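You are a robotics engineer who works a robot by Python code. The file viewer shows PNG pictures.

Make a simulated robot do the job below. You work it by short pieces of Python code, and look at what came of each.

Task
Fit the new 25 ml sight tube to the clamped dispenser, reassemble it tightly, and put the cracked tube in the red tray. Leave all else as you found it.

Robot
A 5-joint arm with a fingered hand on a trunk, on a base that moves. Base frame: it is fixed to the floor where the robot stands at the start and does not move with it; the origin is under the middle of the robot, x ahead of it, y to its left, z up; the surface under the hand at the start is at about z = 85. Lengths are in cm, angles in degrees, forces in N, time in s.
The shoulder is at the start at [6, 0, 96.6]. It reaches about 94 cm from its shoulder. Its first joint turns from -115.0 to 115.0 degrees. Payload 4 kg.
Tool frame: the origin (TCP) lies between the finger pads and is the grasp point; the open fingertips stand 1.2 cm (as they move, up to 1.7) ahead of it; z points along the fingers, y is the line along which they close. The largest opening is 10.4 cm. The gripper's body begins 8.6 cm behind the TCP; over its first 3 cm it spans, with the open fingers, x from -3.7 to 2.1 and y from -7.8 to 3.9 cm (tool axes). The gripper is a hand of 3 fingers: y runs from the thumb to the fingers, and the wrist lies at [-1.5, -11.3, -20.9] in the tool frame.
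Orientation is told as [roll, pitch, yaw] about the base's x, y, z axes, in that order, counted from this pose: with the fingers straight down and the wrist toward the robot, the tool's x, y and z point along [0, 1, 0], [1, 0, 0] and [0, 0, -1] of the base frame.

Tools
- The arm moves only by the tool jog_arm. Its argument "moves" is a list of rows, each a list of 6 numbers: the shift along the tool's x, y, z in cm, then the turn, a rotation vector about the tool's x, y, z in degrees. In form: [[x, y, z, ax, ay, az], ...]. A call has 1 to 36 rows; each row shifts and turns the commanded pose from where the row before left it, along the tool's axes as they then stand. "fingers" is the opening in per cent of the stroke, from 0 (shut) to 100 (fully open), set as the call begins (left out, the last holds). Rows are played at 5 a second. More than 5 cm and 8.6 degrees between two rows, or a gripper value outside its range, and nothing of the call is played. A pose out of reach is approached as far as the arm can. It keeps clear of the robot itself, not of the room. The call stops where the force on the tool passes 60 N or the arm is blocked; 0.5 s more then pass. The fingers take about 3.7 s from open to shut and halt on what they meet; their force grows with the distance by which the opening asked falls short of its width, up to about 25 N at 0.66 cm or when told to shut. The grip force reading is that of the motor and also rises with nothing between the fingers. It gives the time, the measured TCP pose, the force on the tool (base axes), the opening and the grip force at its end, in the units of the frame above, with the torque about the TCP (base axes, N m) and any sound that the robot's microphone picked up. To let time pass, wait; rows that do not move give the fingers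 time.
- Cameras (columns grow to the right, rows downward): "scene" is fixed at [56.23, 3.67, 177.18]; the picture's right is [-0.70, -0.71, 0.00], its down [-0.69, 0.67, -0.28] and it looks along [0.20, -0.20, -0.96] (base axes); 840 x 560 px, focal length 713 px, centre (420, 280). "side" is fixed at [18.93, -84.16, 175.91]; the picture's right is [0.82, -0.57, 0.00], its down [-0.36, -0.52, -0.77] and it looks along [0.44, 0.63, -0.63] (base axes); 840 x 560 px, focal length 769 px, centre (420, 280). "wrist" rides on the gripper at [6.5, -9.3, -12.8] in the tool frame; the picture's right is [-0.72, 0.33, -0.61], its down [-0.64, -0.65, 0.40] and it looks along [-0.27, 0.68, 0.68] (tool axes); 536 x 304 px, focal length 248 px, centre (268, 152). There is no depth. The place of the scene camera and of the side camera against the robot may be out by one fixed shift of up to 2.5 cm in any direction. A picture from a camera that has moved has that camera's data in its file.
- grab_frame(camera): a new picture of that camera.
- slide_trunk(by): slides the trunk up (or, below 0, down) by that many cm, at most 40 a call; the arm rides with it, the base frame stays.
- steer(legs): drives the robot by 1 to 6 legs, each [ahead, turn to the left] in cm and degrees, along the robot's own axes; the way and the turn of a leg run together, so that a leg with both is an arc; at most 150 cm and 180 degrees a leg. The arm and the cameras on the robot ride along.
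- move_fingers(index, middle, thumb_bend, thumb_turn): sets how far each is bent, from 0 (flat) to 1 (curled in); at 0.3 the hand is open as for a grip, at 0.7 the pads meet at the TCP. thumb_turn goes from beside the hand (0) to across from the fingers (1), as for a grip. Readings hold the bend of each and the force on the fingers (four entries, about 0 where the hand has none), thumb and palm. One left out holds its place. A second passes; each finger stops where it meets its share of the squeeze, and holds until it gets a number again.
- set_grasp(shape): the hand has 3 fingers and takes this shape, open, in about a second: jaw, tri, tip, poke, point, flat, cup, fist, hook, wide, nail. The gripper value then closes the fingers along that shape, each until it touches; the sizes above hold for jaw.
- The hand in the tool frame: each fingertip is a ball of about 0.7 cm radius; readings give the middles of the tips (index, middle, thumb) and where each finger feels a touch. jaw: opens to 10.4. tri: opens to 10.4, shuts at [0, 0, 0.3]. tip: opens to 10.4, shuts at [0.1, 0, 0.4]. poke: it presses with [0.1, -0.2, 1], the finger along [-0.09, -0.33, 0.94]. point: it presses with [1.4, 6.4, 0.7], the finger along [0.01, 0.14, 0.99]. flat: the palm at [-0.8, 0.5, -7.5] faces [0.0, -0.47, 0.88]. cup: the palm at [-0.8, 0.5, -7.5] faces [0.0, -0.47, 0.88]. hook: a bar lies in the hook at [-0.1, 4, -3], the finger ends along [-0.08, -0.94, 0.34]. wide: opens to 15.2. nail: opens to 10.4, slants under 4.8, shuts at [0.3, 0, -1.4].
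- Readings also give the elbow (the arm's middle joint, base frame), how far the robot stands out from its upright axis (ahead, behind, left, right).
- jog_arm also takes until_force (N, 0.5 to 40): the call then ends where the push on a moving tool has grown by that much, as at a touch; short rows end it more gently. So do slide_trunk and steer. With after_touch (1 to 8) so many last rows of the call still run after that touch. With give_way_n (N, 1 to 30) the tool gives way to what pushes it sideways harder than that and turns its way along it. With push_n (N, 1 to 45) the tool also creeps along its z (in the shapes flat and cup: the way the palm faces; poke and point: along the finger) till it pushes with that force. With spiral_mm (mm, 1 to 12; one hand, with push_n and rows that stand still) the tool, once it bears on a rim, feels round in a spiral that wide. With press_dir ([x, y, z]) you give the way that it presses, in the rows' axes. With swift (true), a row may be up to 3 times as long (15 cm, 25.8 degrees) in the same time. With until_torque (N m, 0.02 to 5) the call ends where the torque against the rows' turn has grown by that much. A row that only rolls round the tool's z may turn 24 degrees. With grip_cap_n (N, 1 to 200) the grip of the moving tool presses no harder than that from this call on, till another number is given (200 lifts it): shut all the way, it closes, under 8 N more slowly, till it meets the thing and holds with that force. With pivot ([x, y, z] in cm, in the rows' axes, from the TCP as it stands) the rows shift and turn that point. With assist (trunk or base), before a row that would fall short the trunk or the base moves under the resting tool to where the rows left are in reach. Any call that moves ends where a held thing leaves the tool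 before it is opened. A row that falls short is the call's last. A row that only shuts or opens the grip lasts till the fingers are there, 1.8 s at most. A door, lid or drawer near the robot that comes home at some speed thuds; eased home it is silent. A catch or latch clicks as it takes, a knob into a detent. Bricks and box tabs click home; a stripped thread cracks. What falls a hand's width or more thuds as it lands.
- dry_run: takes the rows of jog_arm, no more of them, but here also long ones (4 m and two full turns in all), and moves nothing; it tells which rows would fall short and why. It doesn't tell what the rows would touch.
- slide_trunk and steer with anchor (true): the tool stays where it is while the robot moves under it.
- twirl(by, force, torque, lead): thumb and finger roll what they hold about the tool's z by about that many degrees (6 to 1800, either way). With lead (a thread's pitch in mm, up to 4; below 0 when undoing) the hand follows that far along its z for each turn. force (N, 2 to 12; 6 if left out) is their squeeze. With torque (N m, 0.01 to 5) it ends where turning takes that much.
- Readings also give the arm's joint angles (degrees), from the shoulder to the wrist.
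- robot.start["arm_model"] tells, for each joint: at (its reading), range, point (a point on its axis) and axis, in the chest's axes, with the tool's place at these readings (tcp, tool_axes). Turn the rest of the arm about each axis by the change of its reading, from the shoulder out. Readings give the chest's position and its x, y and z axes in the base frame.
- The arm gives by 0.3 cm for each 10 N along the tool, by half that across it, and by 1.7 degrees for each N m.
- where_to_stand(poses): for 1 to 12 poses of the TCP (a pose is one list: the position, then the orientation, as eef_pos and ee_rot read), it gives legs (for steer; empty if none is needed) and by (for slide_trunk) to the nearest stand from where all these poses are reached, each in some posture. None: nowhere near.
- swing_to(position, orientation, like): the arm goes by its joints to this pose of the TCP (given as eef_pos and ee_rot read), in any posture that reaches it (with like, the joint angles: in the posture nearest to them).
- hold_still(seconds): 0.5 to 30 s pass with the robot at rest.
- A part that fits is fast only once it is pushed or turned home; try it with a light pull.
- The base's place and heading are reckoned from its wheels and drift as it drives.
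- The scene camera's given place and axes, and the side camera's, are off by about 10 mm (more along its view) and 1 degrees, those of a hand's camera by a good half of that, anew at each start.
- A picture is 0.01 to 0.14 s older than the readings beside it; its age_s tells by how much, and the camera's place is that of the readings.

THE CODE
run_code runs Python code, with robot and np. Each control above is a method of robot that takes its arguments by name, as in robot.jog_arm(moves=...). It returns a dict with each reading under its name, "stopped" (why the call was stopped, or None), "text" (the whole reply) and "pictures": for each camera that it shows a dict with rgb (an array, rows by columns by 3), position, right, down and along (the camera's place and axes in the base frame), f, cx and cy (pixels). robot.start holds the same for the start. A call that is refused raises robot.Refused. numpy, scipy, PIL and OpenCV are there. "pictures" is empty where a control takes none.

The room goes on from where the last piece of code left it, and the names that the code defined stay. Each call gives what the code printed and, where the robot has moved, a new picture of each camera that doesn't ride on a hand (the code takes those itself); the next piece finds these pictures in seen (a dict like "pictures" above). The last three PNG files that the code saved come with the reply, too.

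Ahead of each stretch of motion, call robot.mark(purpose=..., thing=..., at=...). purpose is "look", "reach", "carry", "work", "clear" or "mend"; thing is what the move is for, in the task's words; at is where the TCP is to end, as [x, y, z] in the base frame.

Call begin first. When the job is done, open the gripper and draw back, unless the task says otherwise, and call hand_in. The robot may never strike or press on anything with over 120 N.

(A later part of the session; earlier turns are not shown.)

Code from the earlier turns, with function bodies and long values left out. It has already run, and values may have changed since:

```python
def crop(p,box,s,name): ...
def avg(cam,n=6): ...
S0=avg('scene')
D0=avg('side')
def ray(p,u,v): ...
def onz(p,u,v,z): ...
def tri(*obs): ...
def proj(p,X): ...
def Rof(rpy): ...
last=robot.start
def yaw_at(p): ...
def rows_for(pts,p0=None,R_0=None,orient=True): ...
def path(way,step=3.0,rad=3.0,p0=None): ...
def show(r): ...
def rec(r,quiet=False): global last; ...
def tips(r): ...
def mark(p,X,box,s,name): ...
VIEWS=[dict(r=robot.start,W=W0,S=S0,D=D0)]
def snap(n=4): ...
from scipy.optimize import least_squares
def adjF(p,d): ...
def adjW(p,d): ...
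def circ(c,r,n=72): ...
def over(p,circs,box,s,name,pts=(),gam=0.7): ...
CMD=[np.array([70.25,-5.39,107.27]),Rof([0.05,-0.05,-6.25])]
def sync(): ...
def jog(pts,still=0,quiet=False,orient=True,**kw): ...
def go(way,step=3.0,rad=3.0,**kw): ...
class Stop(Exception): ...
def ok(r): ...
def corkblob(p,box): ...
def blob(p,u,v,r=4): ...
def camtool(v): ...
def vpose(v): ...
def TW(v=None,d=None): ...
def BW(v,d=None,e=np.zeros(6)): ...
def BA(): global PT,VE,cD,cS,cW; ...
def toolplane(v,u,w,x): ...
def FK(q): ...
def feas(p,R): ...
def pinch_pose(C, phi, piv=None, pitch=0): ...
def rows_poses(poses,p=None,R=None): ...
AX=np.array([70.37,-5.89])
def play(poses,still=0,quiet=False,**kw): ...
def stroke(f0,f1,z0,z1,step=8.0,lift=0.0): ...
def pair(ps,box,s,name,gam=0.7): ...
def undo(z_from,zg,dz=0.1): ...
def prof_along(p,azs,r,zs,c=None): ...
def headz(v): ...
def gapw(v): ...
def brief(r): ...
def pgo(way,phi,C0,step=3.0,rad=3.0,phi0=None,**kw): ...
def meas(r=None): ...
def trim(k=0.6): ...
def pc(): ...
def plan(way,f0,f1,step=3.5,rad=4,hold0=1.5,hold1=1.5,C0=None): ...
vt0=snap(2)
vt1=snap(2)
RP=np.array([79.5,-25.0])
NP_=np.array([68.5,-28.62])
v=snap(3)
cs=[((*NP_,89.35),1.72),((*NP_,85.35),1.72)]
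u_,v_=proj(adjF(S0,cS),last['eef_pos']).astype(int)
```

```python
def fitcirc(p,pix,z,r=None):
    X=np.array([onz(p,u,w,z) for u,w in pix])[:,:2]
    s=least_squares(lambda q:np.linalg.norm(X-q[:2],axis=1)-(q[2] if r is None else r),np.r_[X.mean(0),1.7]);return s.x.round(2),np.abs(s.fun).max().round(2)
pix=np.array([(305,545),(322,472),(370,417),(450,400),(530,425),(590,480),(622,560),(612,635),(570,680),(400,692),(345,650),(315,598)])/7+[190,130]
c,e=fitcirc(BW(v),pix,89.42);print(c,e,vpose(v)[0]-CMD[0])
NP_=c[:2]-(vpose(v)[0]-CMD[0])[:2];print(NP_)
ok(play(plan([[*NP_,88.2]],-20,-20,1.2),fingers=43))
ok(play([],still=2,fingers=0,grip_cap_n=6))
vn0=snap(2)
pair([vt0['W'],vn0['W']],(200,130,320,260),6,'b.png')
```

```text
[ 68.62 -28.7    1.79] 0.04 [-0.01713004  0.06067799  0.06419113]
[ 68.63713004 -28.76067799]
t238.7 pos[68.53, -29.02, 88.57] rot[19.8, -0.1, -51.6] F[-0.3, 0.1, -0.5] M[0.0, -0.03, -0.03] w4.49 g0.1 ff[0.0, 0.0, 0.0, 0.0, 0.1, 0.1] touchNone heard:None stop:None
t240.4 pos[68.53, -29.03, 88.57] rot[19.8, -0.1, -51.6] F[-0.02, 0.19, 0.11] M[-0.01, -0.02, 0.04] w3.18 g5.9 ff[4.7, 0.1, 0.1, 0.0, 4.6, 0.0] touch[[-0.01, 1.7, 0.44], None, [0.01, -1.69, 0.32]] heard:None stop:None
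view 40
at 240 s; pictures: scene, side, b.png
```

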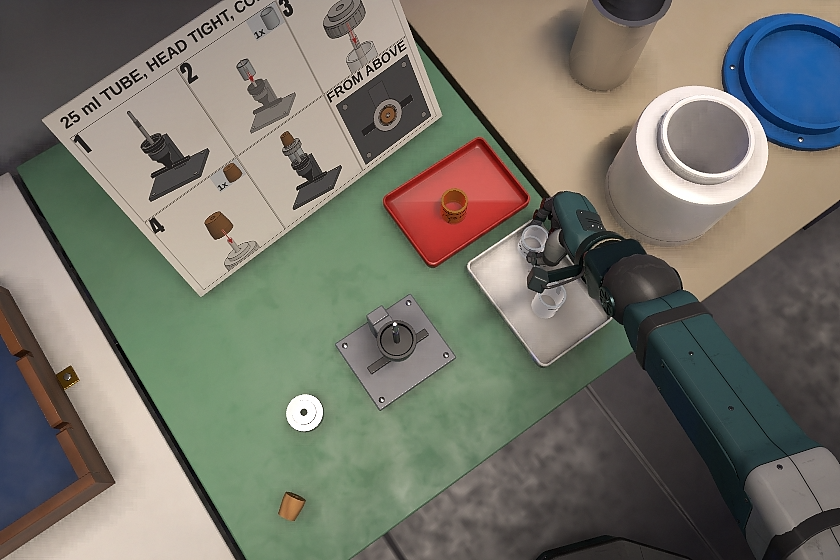

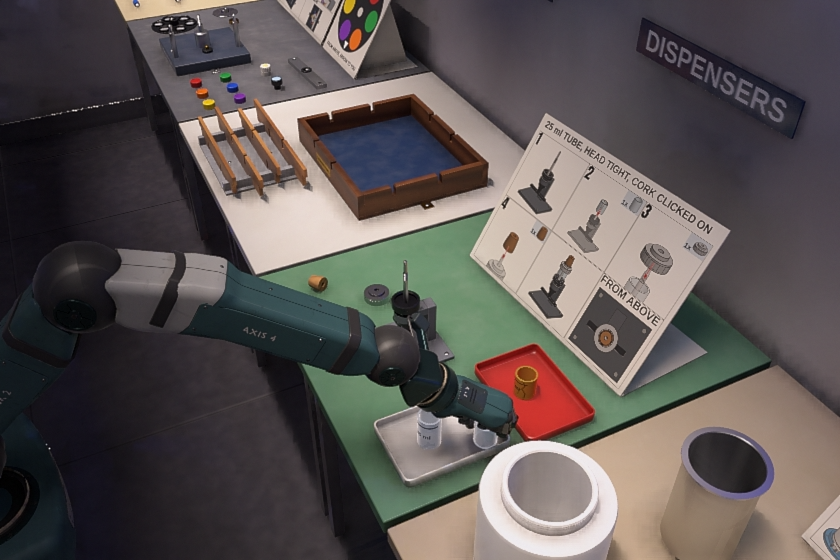

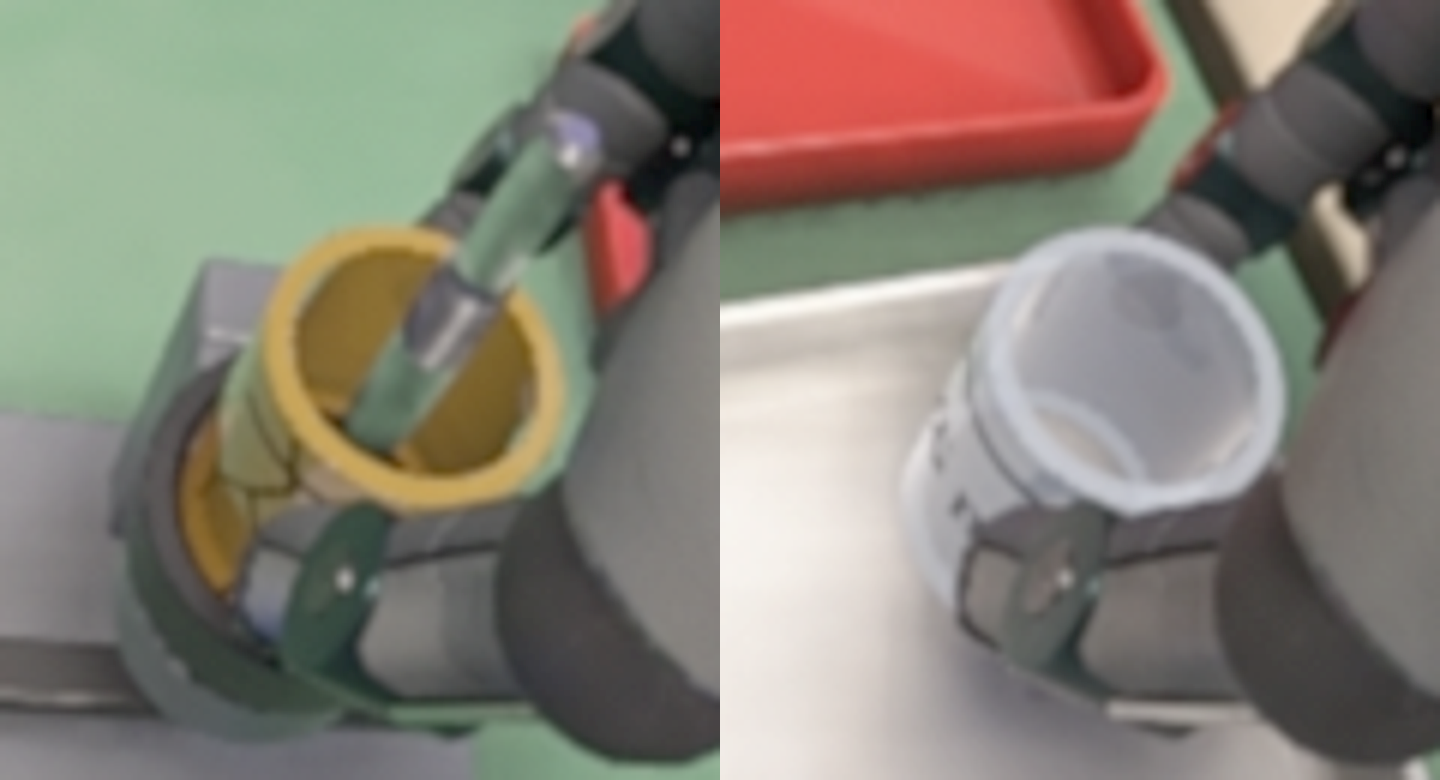

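```python
trim(0.4)
robot.mark(purpose='carry',thing='new 25 ml sight tube',at=[70.39,-6.13,98.15])
ok(play(plan([[*NP_,98],[69.5,-17,108],[*AX,108.8],[*AX,107]],-20,-20,3.2,3)));trim()
va=snap(2)
cs=[((*AX,z),r) for z,r in [(103.25,0.25),(108.25,1.72),(104.25,1.72),(95.8,2.2)]]
over(adjF(va['D'],cD),cs,(370,205,445,330),8,'a.png',tips(last))
over(BW(va),cs,(190,130,330,280),7,'b.png',tips(last))
```

```text
trim [-0.07 -0.08  0.  ] [-0.2   0.09  0.11]
t243.9 pos[70.34, -6.08, 107.37] rot[19.9, 0.1, -32.6] F[0.2, -1.1, -0.3] M[0.02, 0.04, 0.05] w3.17 g6.0 ff[4.8, 0.0, 0.0, 0.1, 4.7, 0.1] touch[[0.01, 1.77, 0.44], None, [0.07, -1.75, 0.36]] heard:None stop:None
trim [-0.04  0.04  0.01] [-0.03  0.14 -0.13]
view 41
at 244 s; pictures: scene, side, a.png, b.png
```

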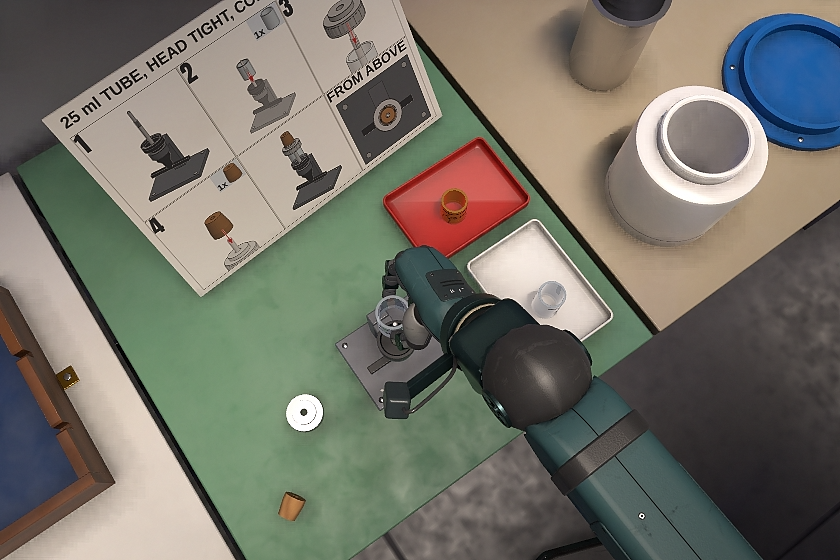

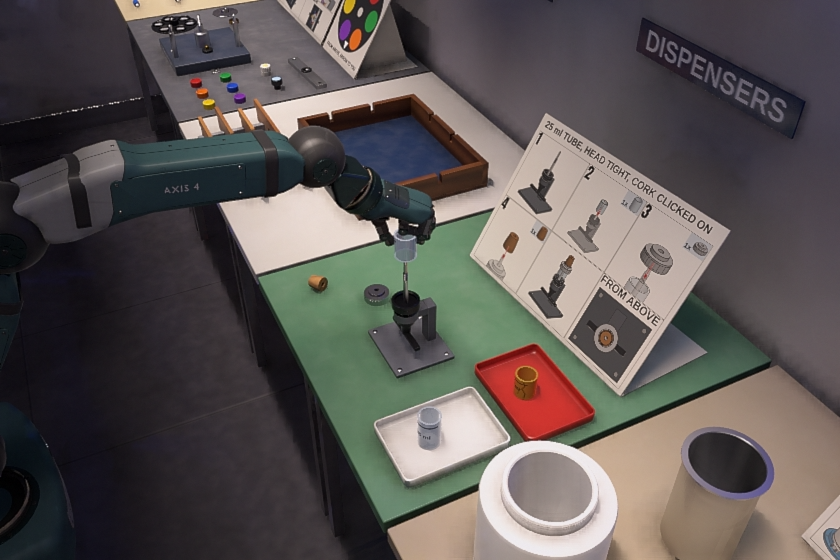

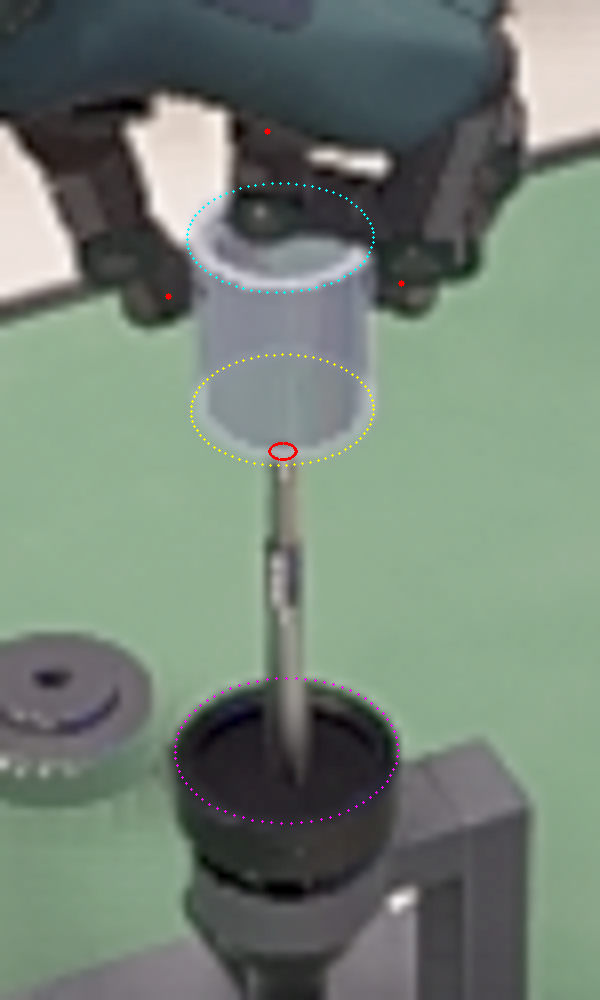

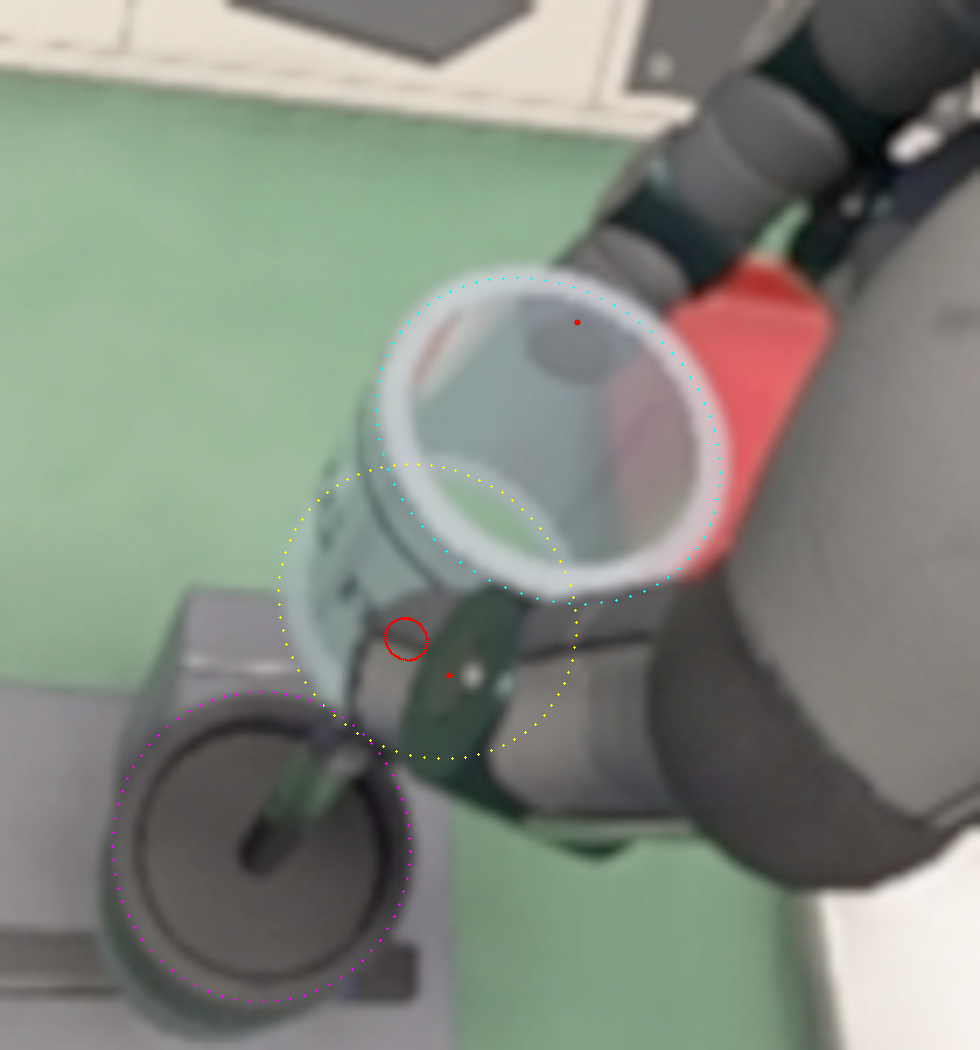

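```python
ok(play(plan([[*AX,99.4]],-20,-20,1.8)))
play([pinch_pose([*AX,99.4-0.2*i],-20) for i in range(1,11)],until_force=3.0)
vb=snap(2)
pair([vt0['W'],vb['W']],(200,130,320,270),6,'b.png');pair([vt0['D'],vb['D']],(370,245,445,325),9,'a.png')
```

```text
t245.7 pos[70.31, -6.1, 99.92] rot[19.9, 0.1, -32.6] F[-0.2, 0.6, 0.0] M[0.01, 0.02, 0.0] w3.17 g6.0 ff[4.7, 0.1, 0.1, 0.0, 4.6, 0.0] touch[[0.01, 1.72, 0.4], None, [-0.06, -1.64, 0.32]] heard:None stop:None
t248.0 pos[70.36, -5.96, 98.41] rot[19.9, 0.1, -32.6] F[0.1, 1.4, 0.8] M[0.03, 0.02, 0.01] w3.27 g6.5 ff[5.3, 0.0, 0.0, 0.0, 5.7, 0.0] touch[[0.01, 1.69, 0.29], None, [0.03, -1.75, 0.23]] heard:None stop:stopped in row 9: the force on the tool changed by as much as was asked; the commanded pose now lies on the row's line, as far along as the tool got
view 42
at 248 s; pictures: scene, side, b.png, a.png
```

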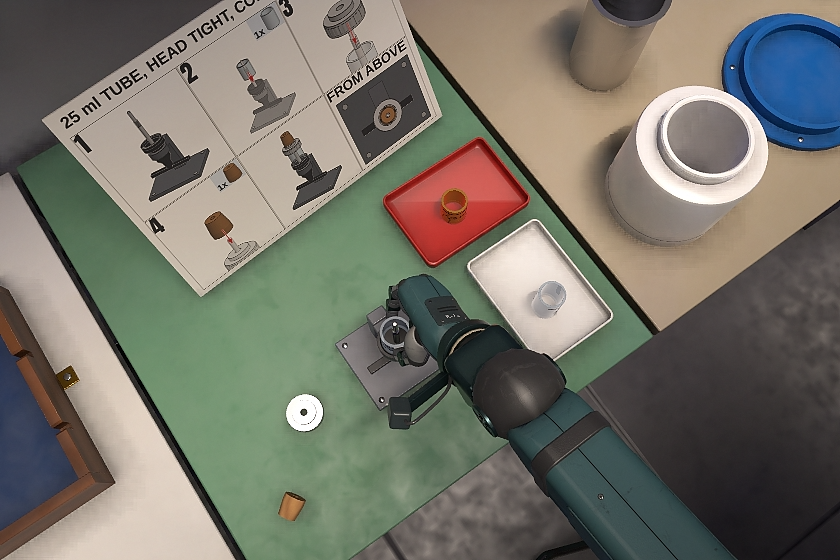

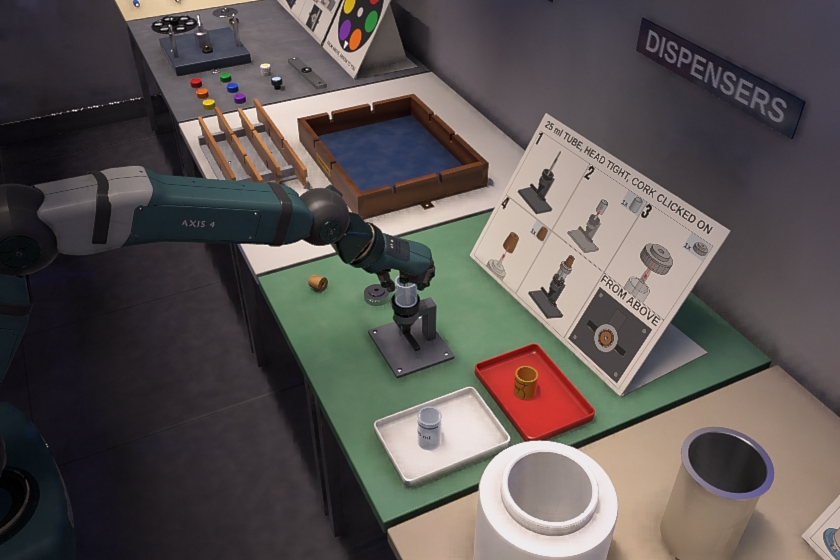

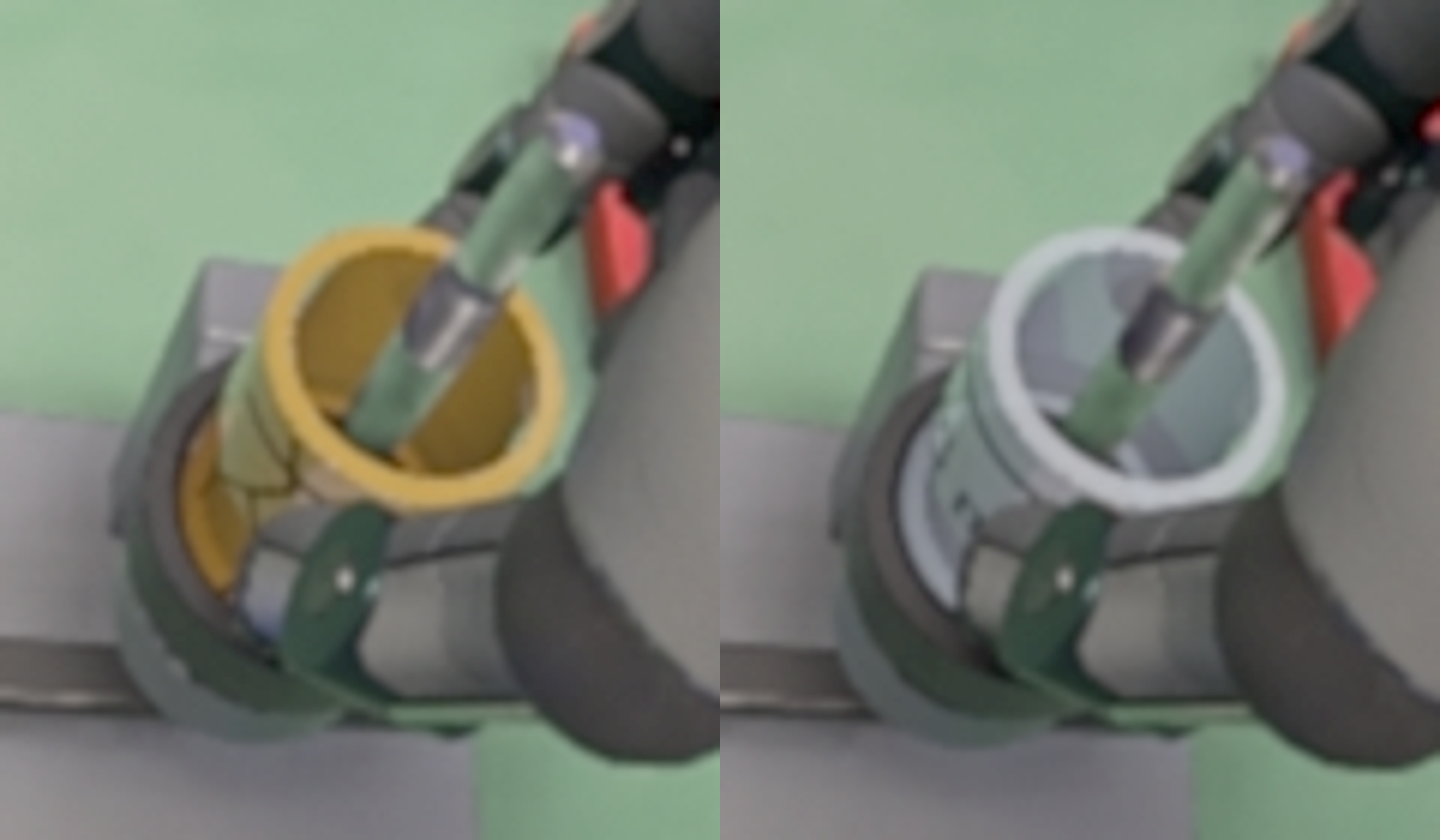

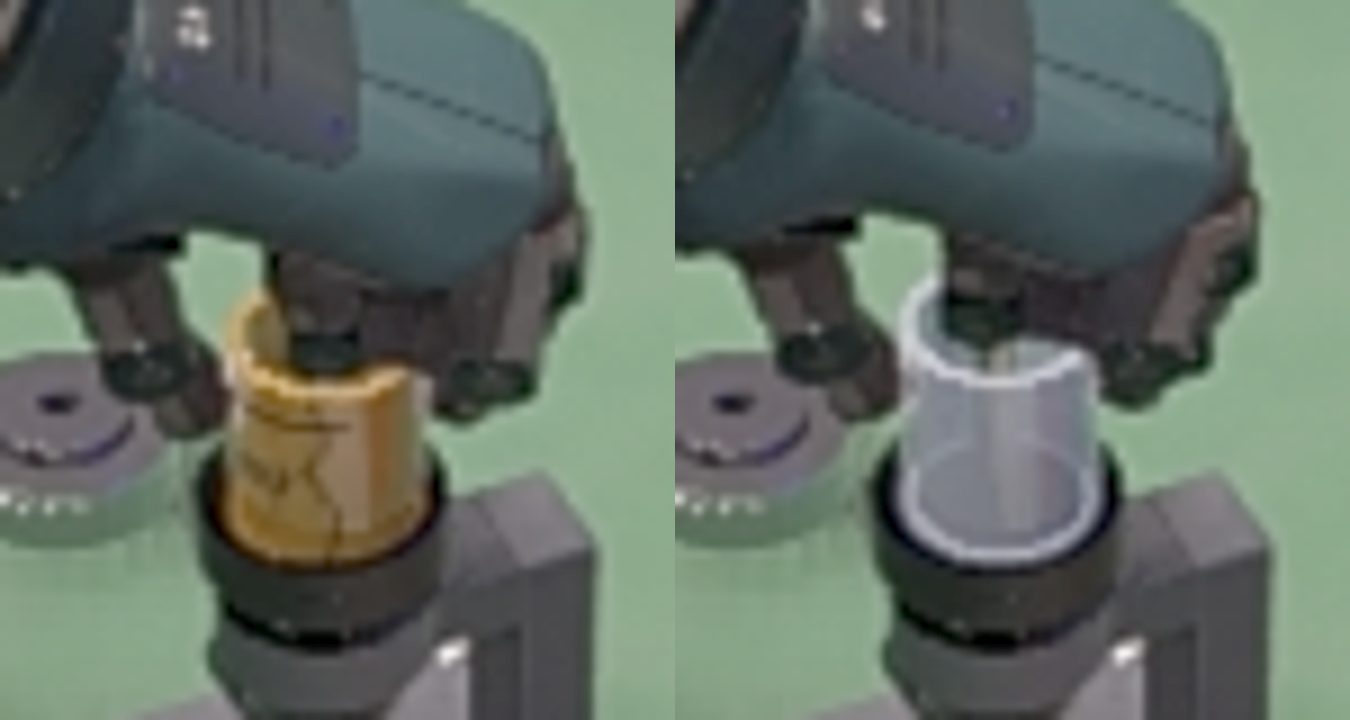

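```python
CMD[0]=np.array([70.34,-6.05,98.42]);c0=pc();print(c0)
play([pinch_pose(c0+[0.01,0.06,-h],-20) for h in (0.05,0.15,0.25,0.35,0.45)],still=2,until_force=5.0)
vb2=snap(2)
pair([vt0['W'],vb2['W']],(200,130,320,270),6,'b.png');pair([vt0['D'],vb2['D']],(370,245,445,325),9,'a.png')
```

```text
[70.30978488 -5.854821   98.06972553]
t249.6 pos[70.32, -6.02, 97.97] rot[19.9, 0.1, -32.6] F[-0.54, -0.38, 0.91] M[0.02, 0.01, 0.01] w3.27 g6.0 ff[5.3, 0.0, 0.0, 0.1, 5.7, 0.0] touch[[-0.03, 1.67, 0.33], None, [0.14, -1.69, 0.3]] heard:None stop:None
view 43
at 250 s; pictures: scene, side, b.png, a.png
```

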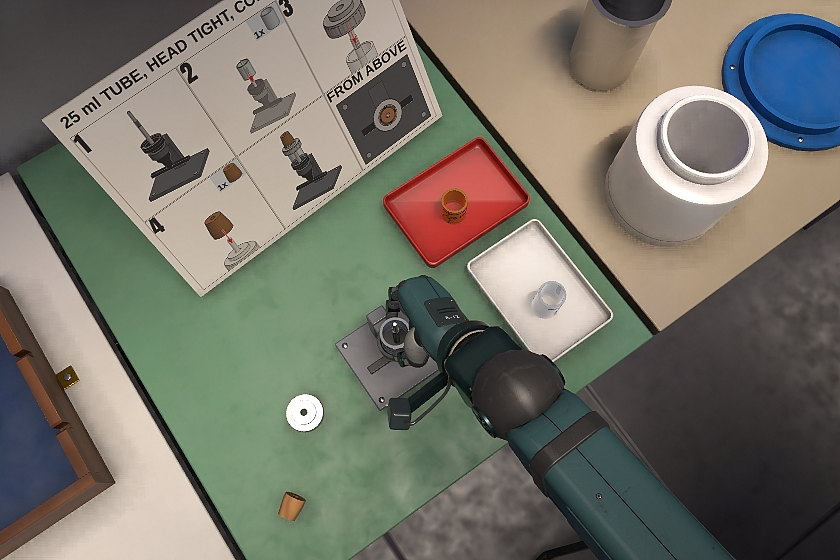

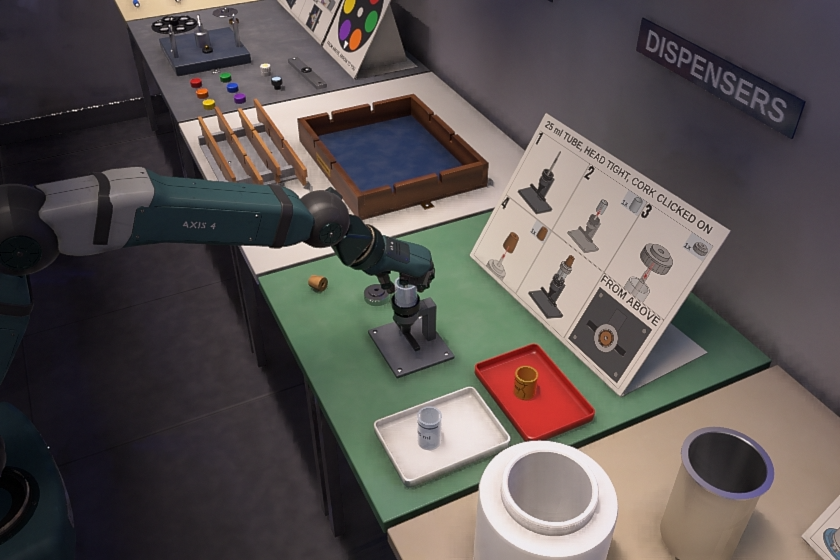

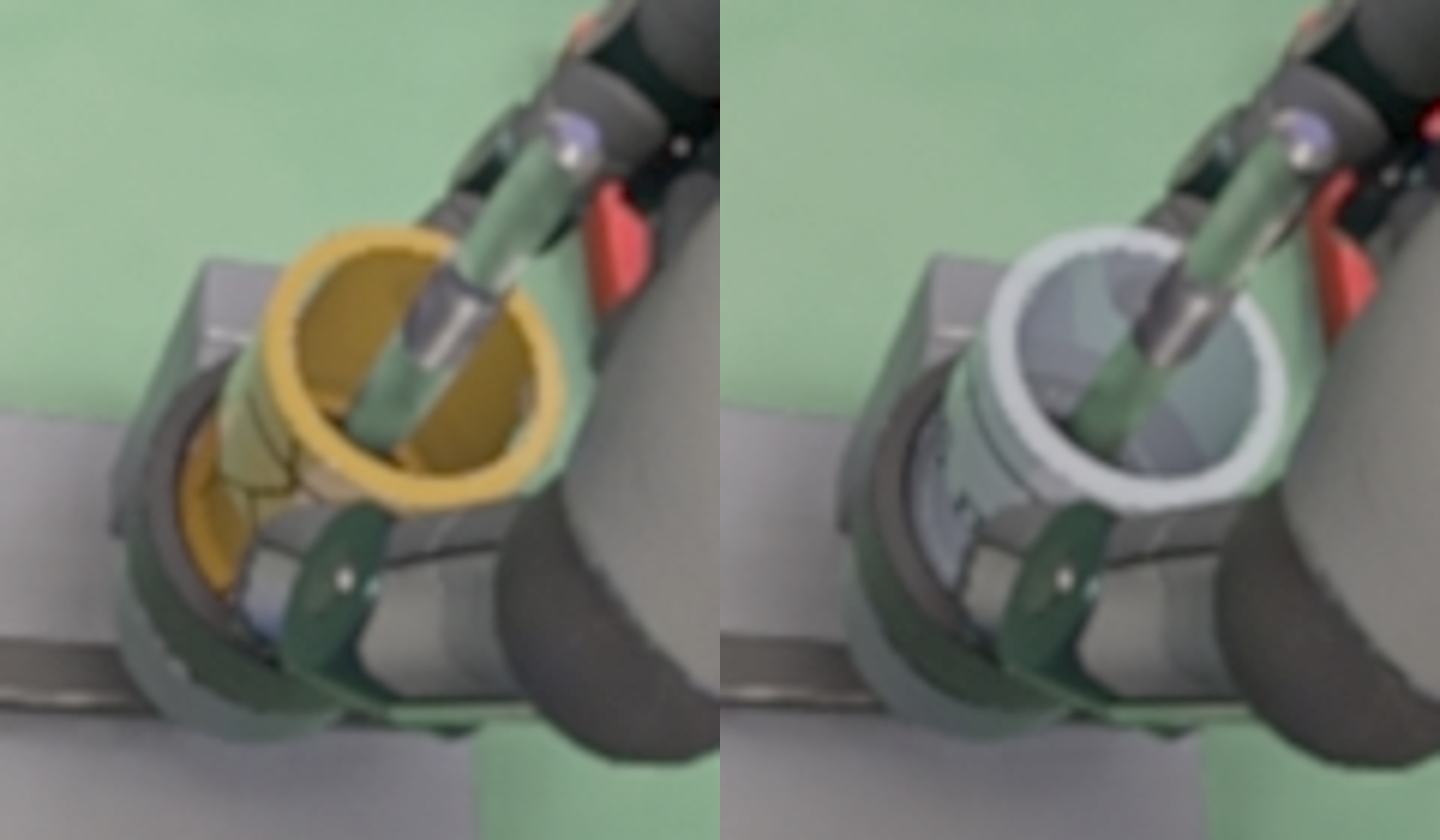

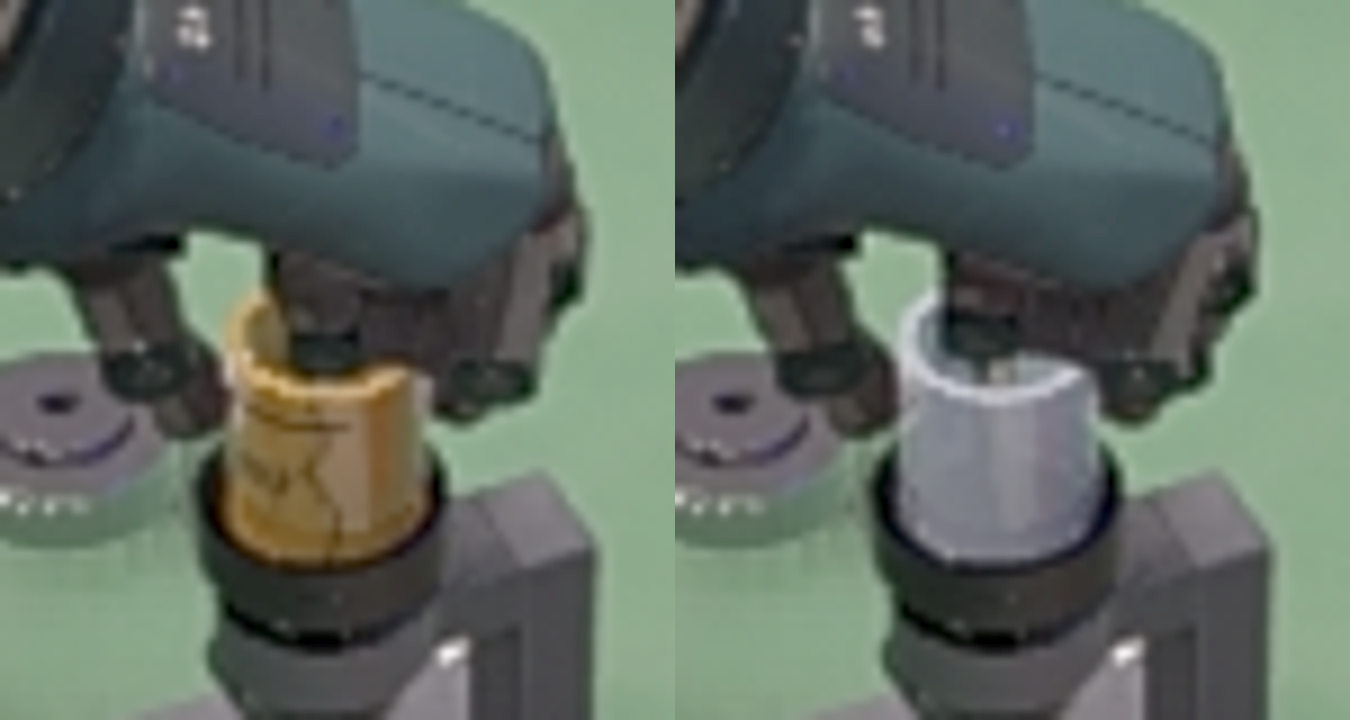

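```python
def dark(p,u,v,r=4):
    a=p['rgb'].astype(float).mean(2);x0,y0=int(u)-r,int(v)-r;w=a[y0:y0+2*r+1,x0:x0+2*r+1];w=np.clip(np.percentile(w,70)-w,0,None);w=w*(w>w.max()*.3)
    yy,xx=np.mgrid[:2*r+1,:2*r+1];return (w*xx).sum()/w.sum()+x0+.5,(w*yy).sum()/w.sum()+y0+.5
hs=dark(vb2['S'],304,412,6);hd=dark(vb2['D'],376.5,289.7,3)
X,e=tri((adjF(S0,cS),*hs),(adjF(D0,cD),*hd));print(hs,hd,X,e)
p,R=vpose(VIEWS[33]);print('from release',p+R@np.array([0.0,-0.19,0.33]))
HP=(X[:2]+(p+R@np.array([0.0,-0.19,0.33]))[:2])/2
robot.mark(purpose='clear',thing='new 25 ml sight tube',at=[*AX,105])
ok(play([],still=1,fingers=50));trim(0.4)
robot.mark(purpose='reach',thing='head of the dispenser',at=[*HP,86.4])
ok(play(plan([[*AX,106.5],[71.5,0.5,106.5],[HP[0],HP[1],101],[*HP,88.5]],-20,15,3.3,3,hold0=6),fingers=58));trim()
v=snap(3)
cs=[((*HP,z),r) for z,r in [(87.2,0.42),(87.2,1.45),(86.6,2.25),(85.2,2.25)]]+[((*AX,99.05),1.75)]
over(adjF(v['D'],cD),cs,(345,245,445,330),9,'a.png',tips(last))
over(BW(v),cs[:4],(190,130,330,280),7,'b.png',tips(last))
over(adjF(v['S'],cS),cs[4:],(360,300,430,370),10,'c.png')
```

```text
(np.float64(303.8198232973066), np.float64(412.3257419797564)) (np.float64(376.37950291017773), np.float64(289.9250432593991)) [73.19  7.65 86.99] [np.float64(0.0), np.float64(0.0)]
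from release [73.15293322  7.60052496 86.07047673]
t250.8 pos[70.35, -6.0, 97.92] rot[19.9, 0.1, -32.6] F[-0.14, -0.12, 0.47] M[0.01, 0.0, 0.01] w5.15 g0.0 ff[0.0, 0.0, 0.0, 0.1, 0.0, 0.1] touchNone heard:None stop:None
trim [ 0.02 -0.01 -0.03] [-0.03  0.14 -0.21]
t254.1 pos[73.26, 7.89, 89.04] rot[-15.2, -0.3, 25.8] F[-0.5, -0.8, -0.7] M[0.02, 0.02, 0.01] w5.8 g0.1 ff[0.0, 0.0, 0.0, 0.0, 0.0, 0.0] touchNone heard:None stop:None
trim [-0.02  0.17  0.13] [-0.05 -0.36  0.14]
view 44
at 254 s; pictures: scene, side, a.png, b.png, c.png
```

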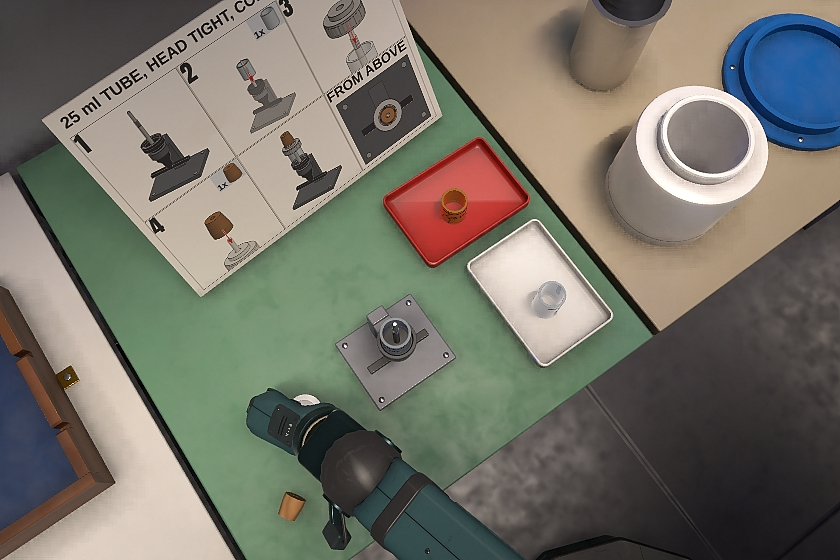

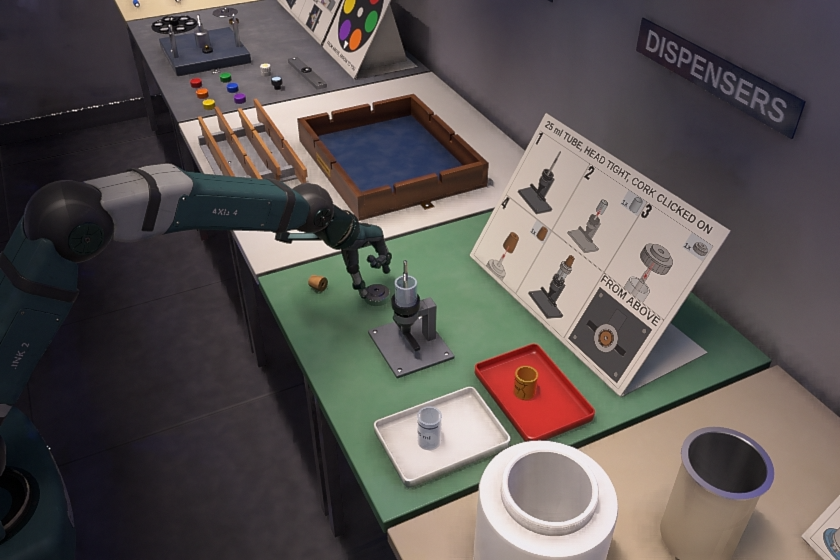

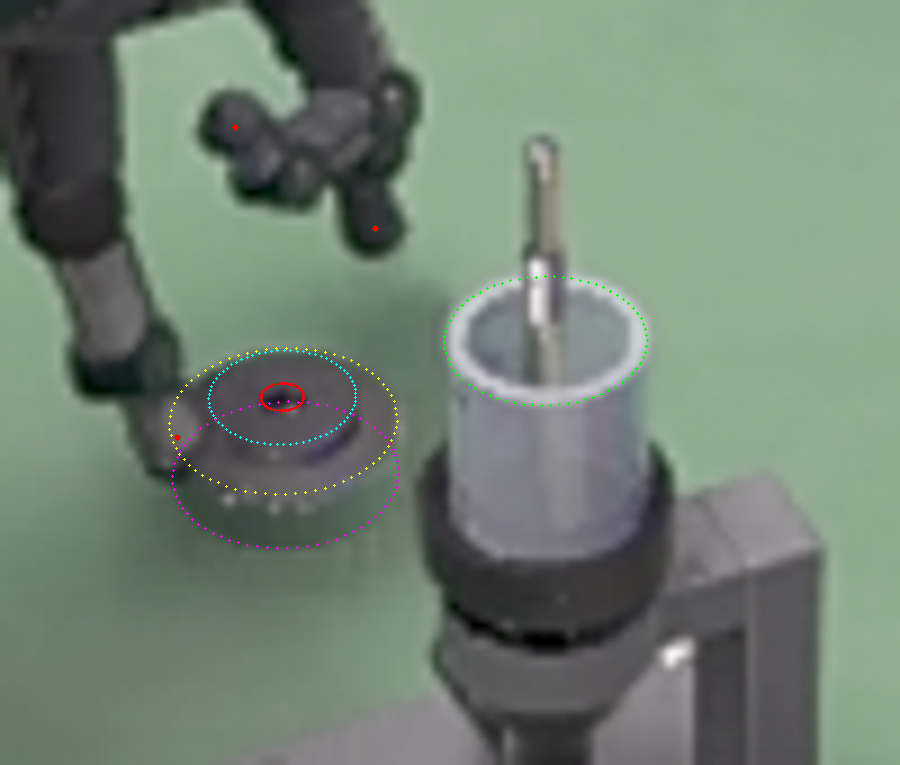

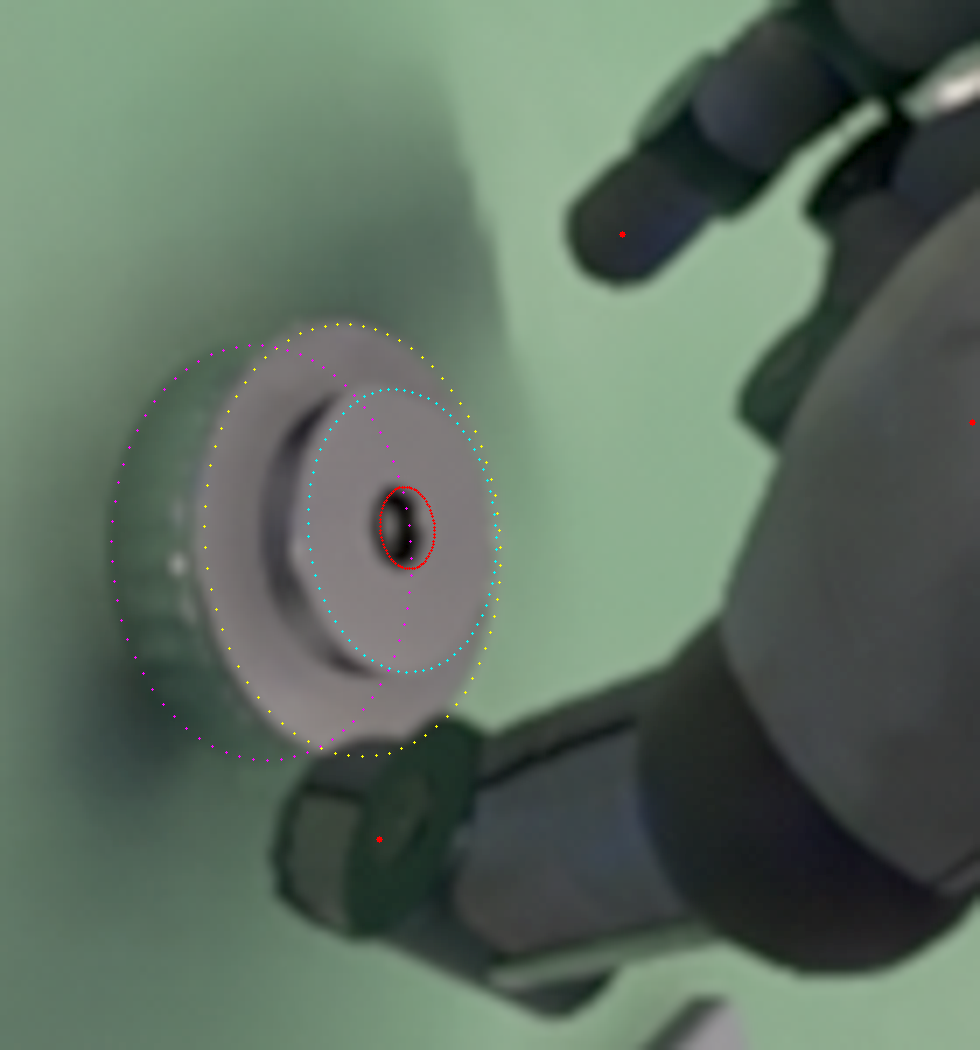

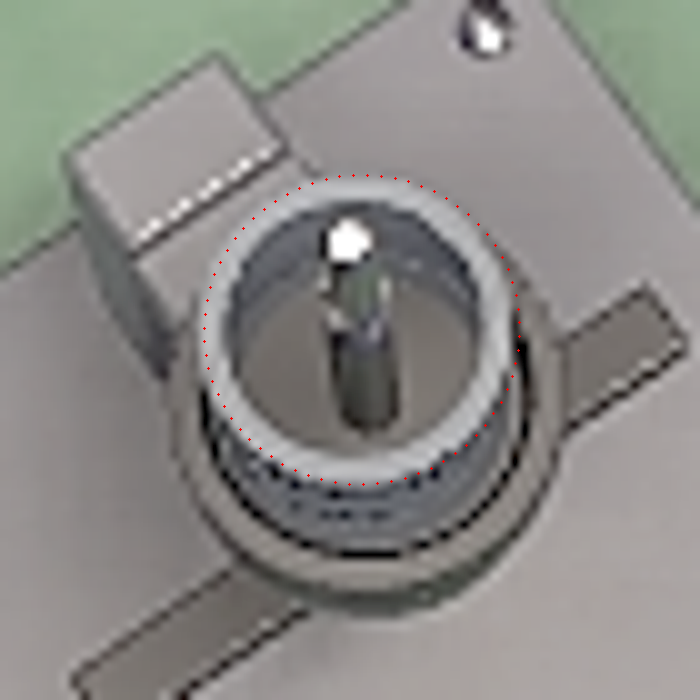

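```python
ok(play(plan([[*HP,86.0]],15,15,1.0),fingers=53))
ok(play([],still=2,fingers=0,grip_cap_n=7));trim(0.4)
vh0=snap(2)
robot.mark(purpose='carry',thing='head of the dispenser',at=[70.49,-5.83,100.85])
assert 3.6<last['width']<4.6 and last['finger forces'][0]>3
ok(play(plan([[*HP,101],[71.3,-1,107],[*AX,106.5],[*AX,104.8]],15,15,3.0,2.5)));trim()
vh1=snap(3)
def headc(c,z0): return [((*c,z0+h),r) for h,r in [(1.98,0.42),(1.98,1.45),(1.4,2.25),(0,2.25)]]
cs=headc(AX,103.95)+[((*AX,103.25),0.25),((*AX,99.05),1.75)]
over(adjF(vh1['D'],cD),cs,(370,215,445,305),10,'a.png',tips(last))
over(BW(vh1),cs,(170,130,320,270),7,'b.png',tips(last))
pair([vh0['W'],vh1['W']],(200,140,320,260),6,'c.png')
```

```text
t255.3 pos[73.32, 7.66, 86.18] rot[-15.1, -0.2, 25.6] F[-0.6, 0.6, -0.8] M[-0.01, 0.01, 0.01] w5.48 g0.0 ff[0.0, 0.0, 0.1, 0.0, 0.0, 0.0] touchNone heard:None stop:None
t256.8 pos[73.31, 7.65, 86.18] rot[-15.1, -0.2, 25.6] F[-0.18, -0.05, 0.02] M[-0.02, -0.02, -0.03] w4.12 g6.9 ff[6.9, 0.0, 0.0, 0.0, 6.8, 0.0] touch[[0.13, 2.18, 0.37], None, [-0.11, -2.39, 0.31]] heard:None stop:None
trim [ 0.01 -0.07 -0.15] [-0.   -0.22 -0.06]
view 45
t259.8 pos[70.45, -5.71, 105.12] rot[-15.1, 0.1, 13.9] F[0.8, 0.2, -0.1] M[-0.03, -0.01, 0.0] w4.06 g7.1 ff[6.7, 0.1, 0.0, 0.0, 6.7, 0.1] touch[[0.14, 2.18, 0.41], None, [-0.15, -2.38, 0.35]] heard:None stop:None
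trim [-0.02  0.03 -0.04] [-0.12  0.07 -0.08]
view 46
at 260 s; pictures: scene, side, a.png, b.png, c.png
```

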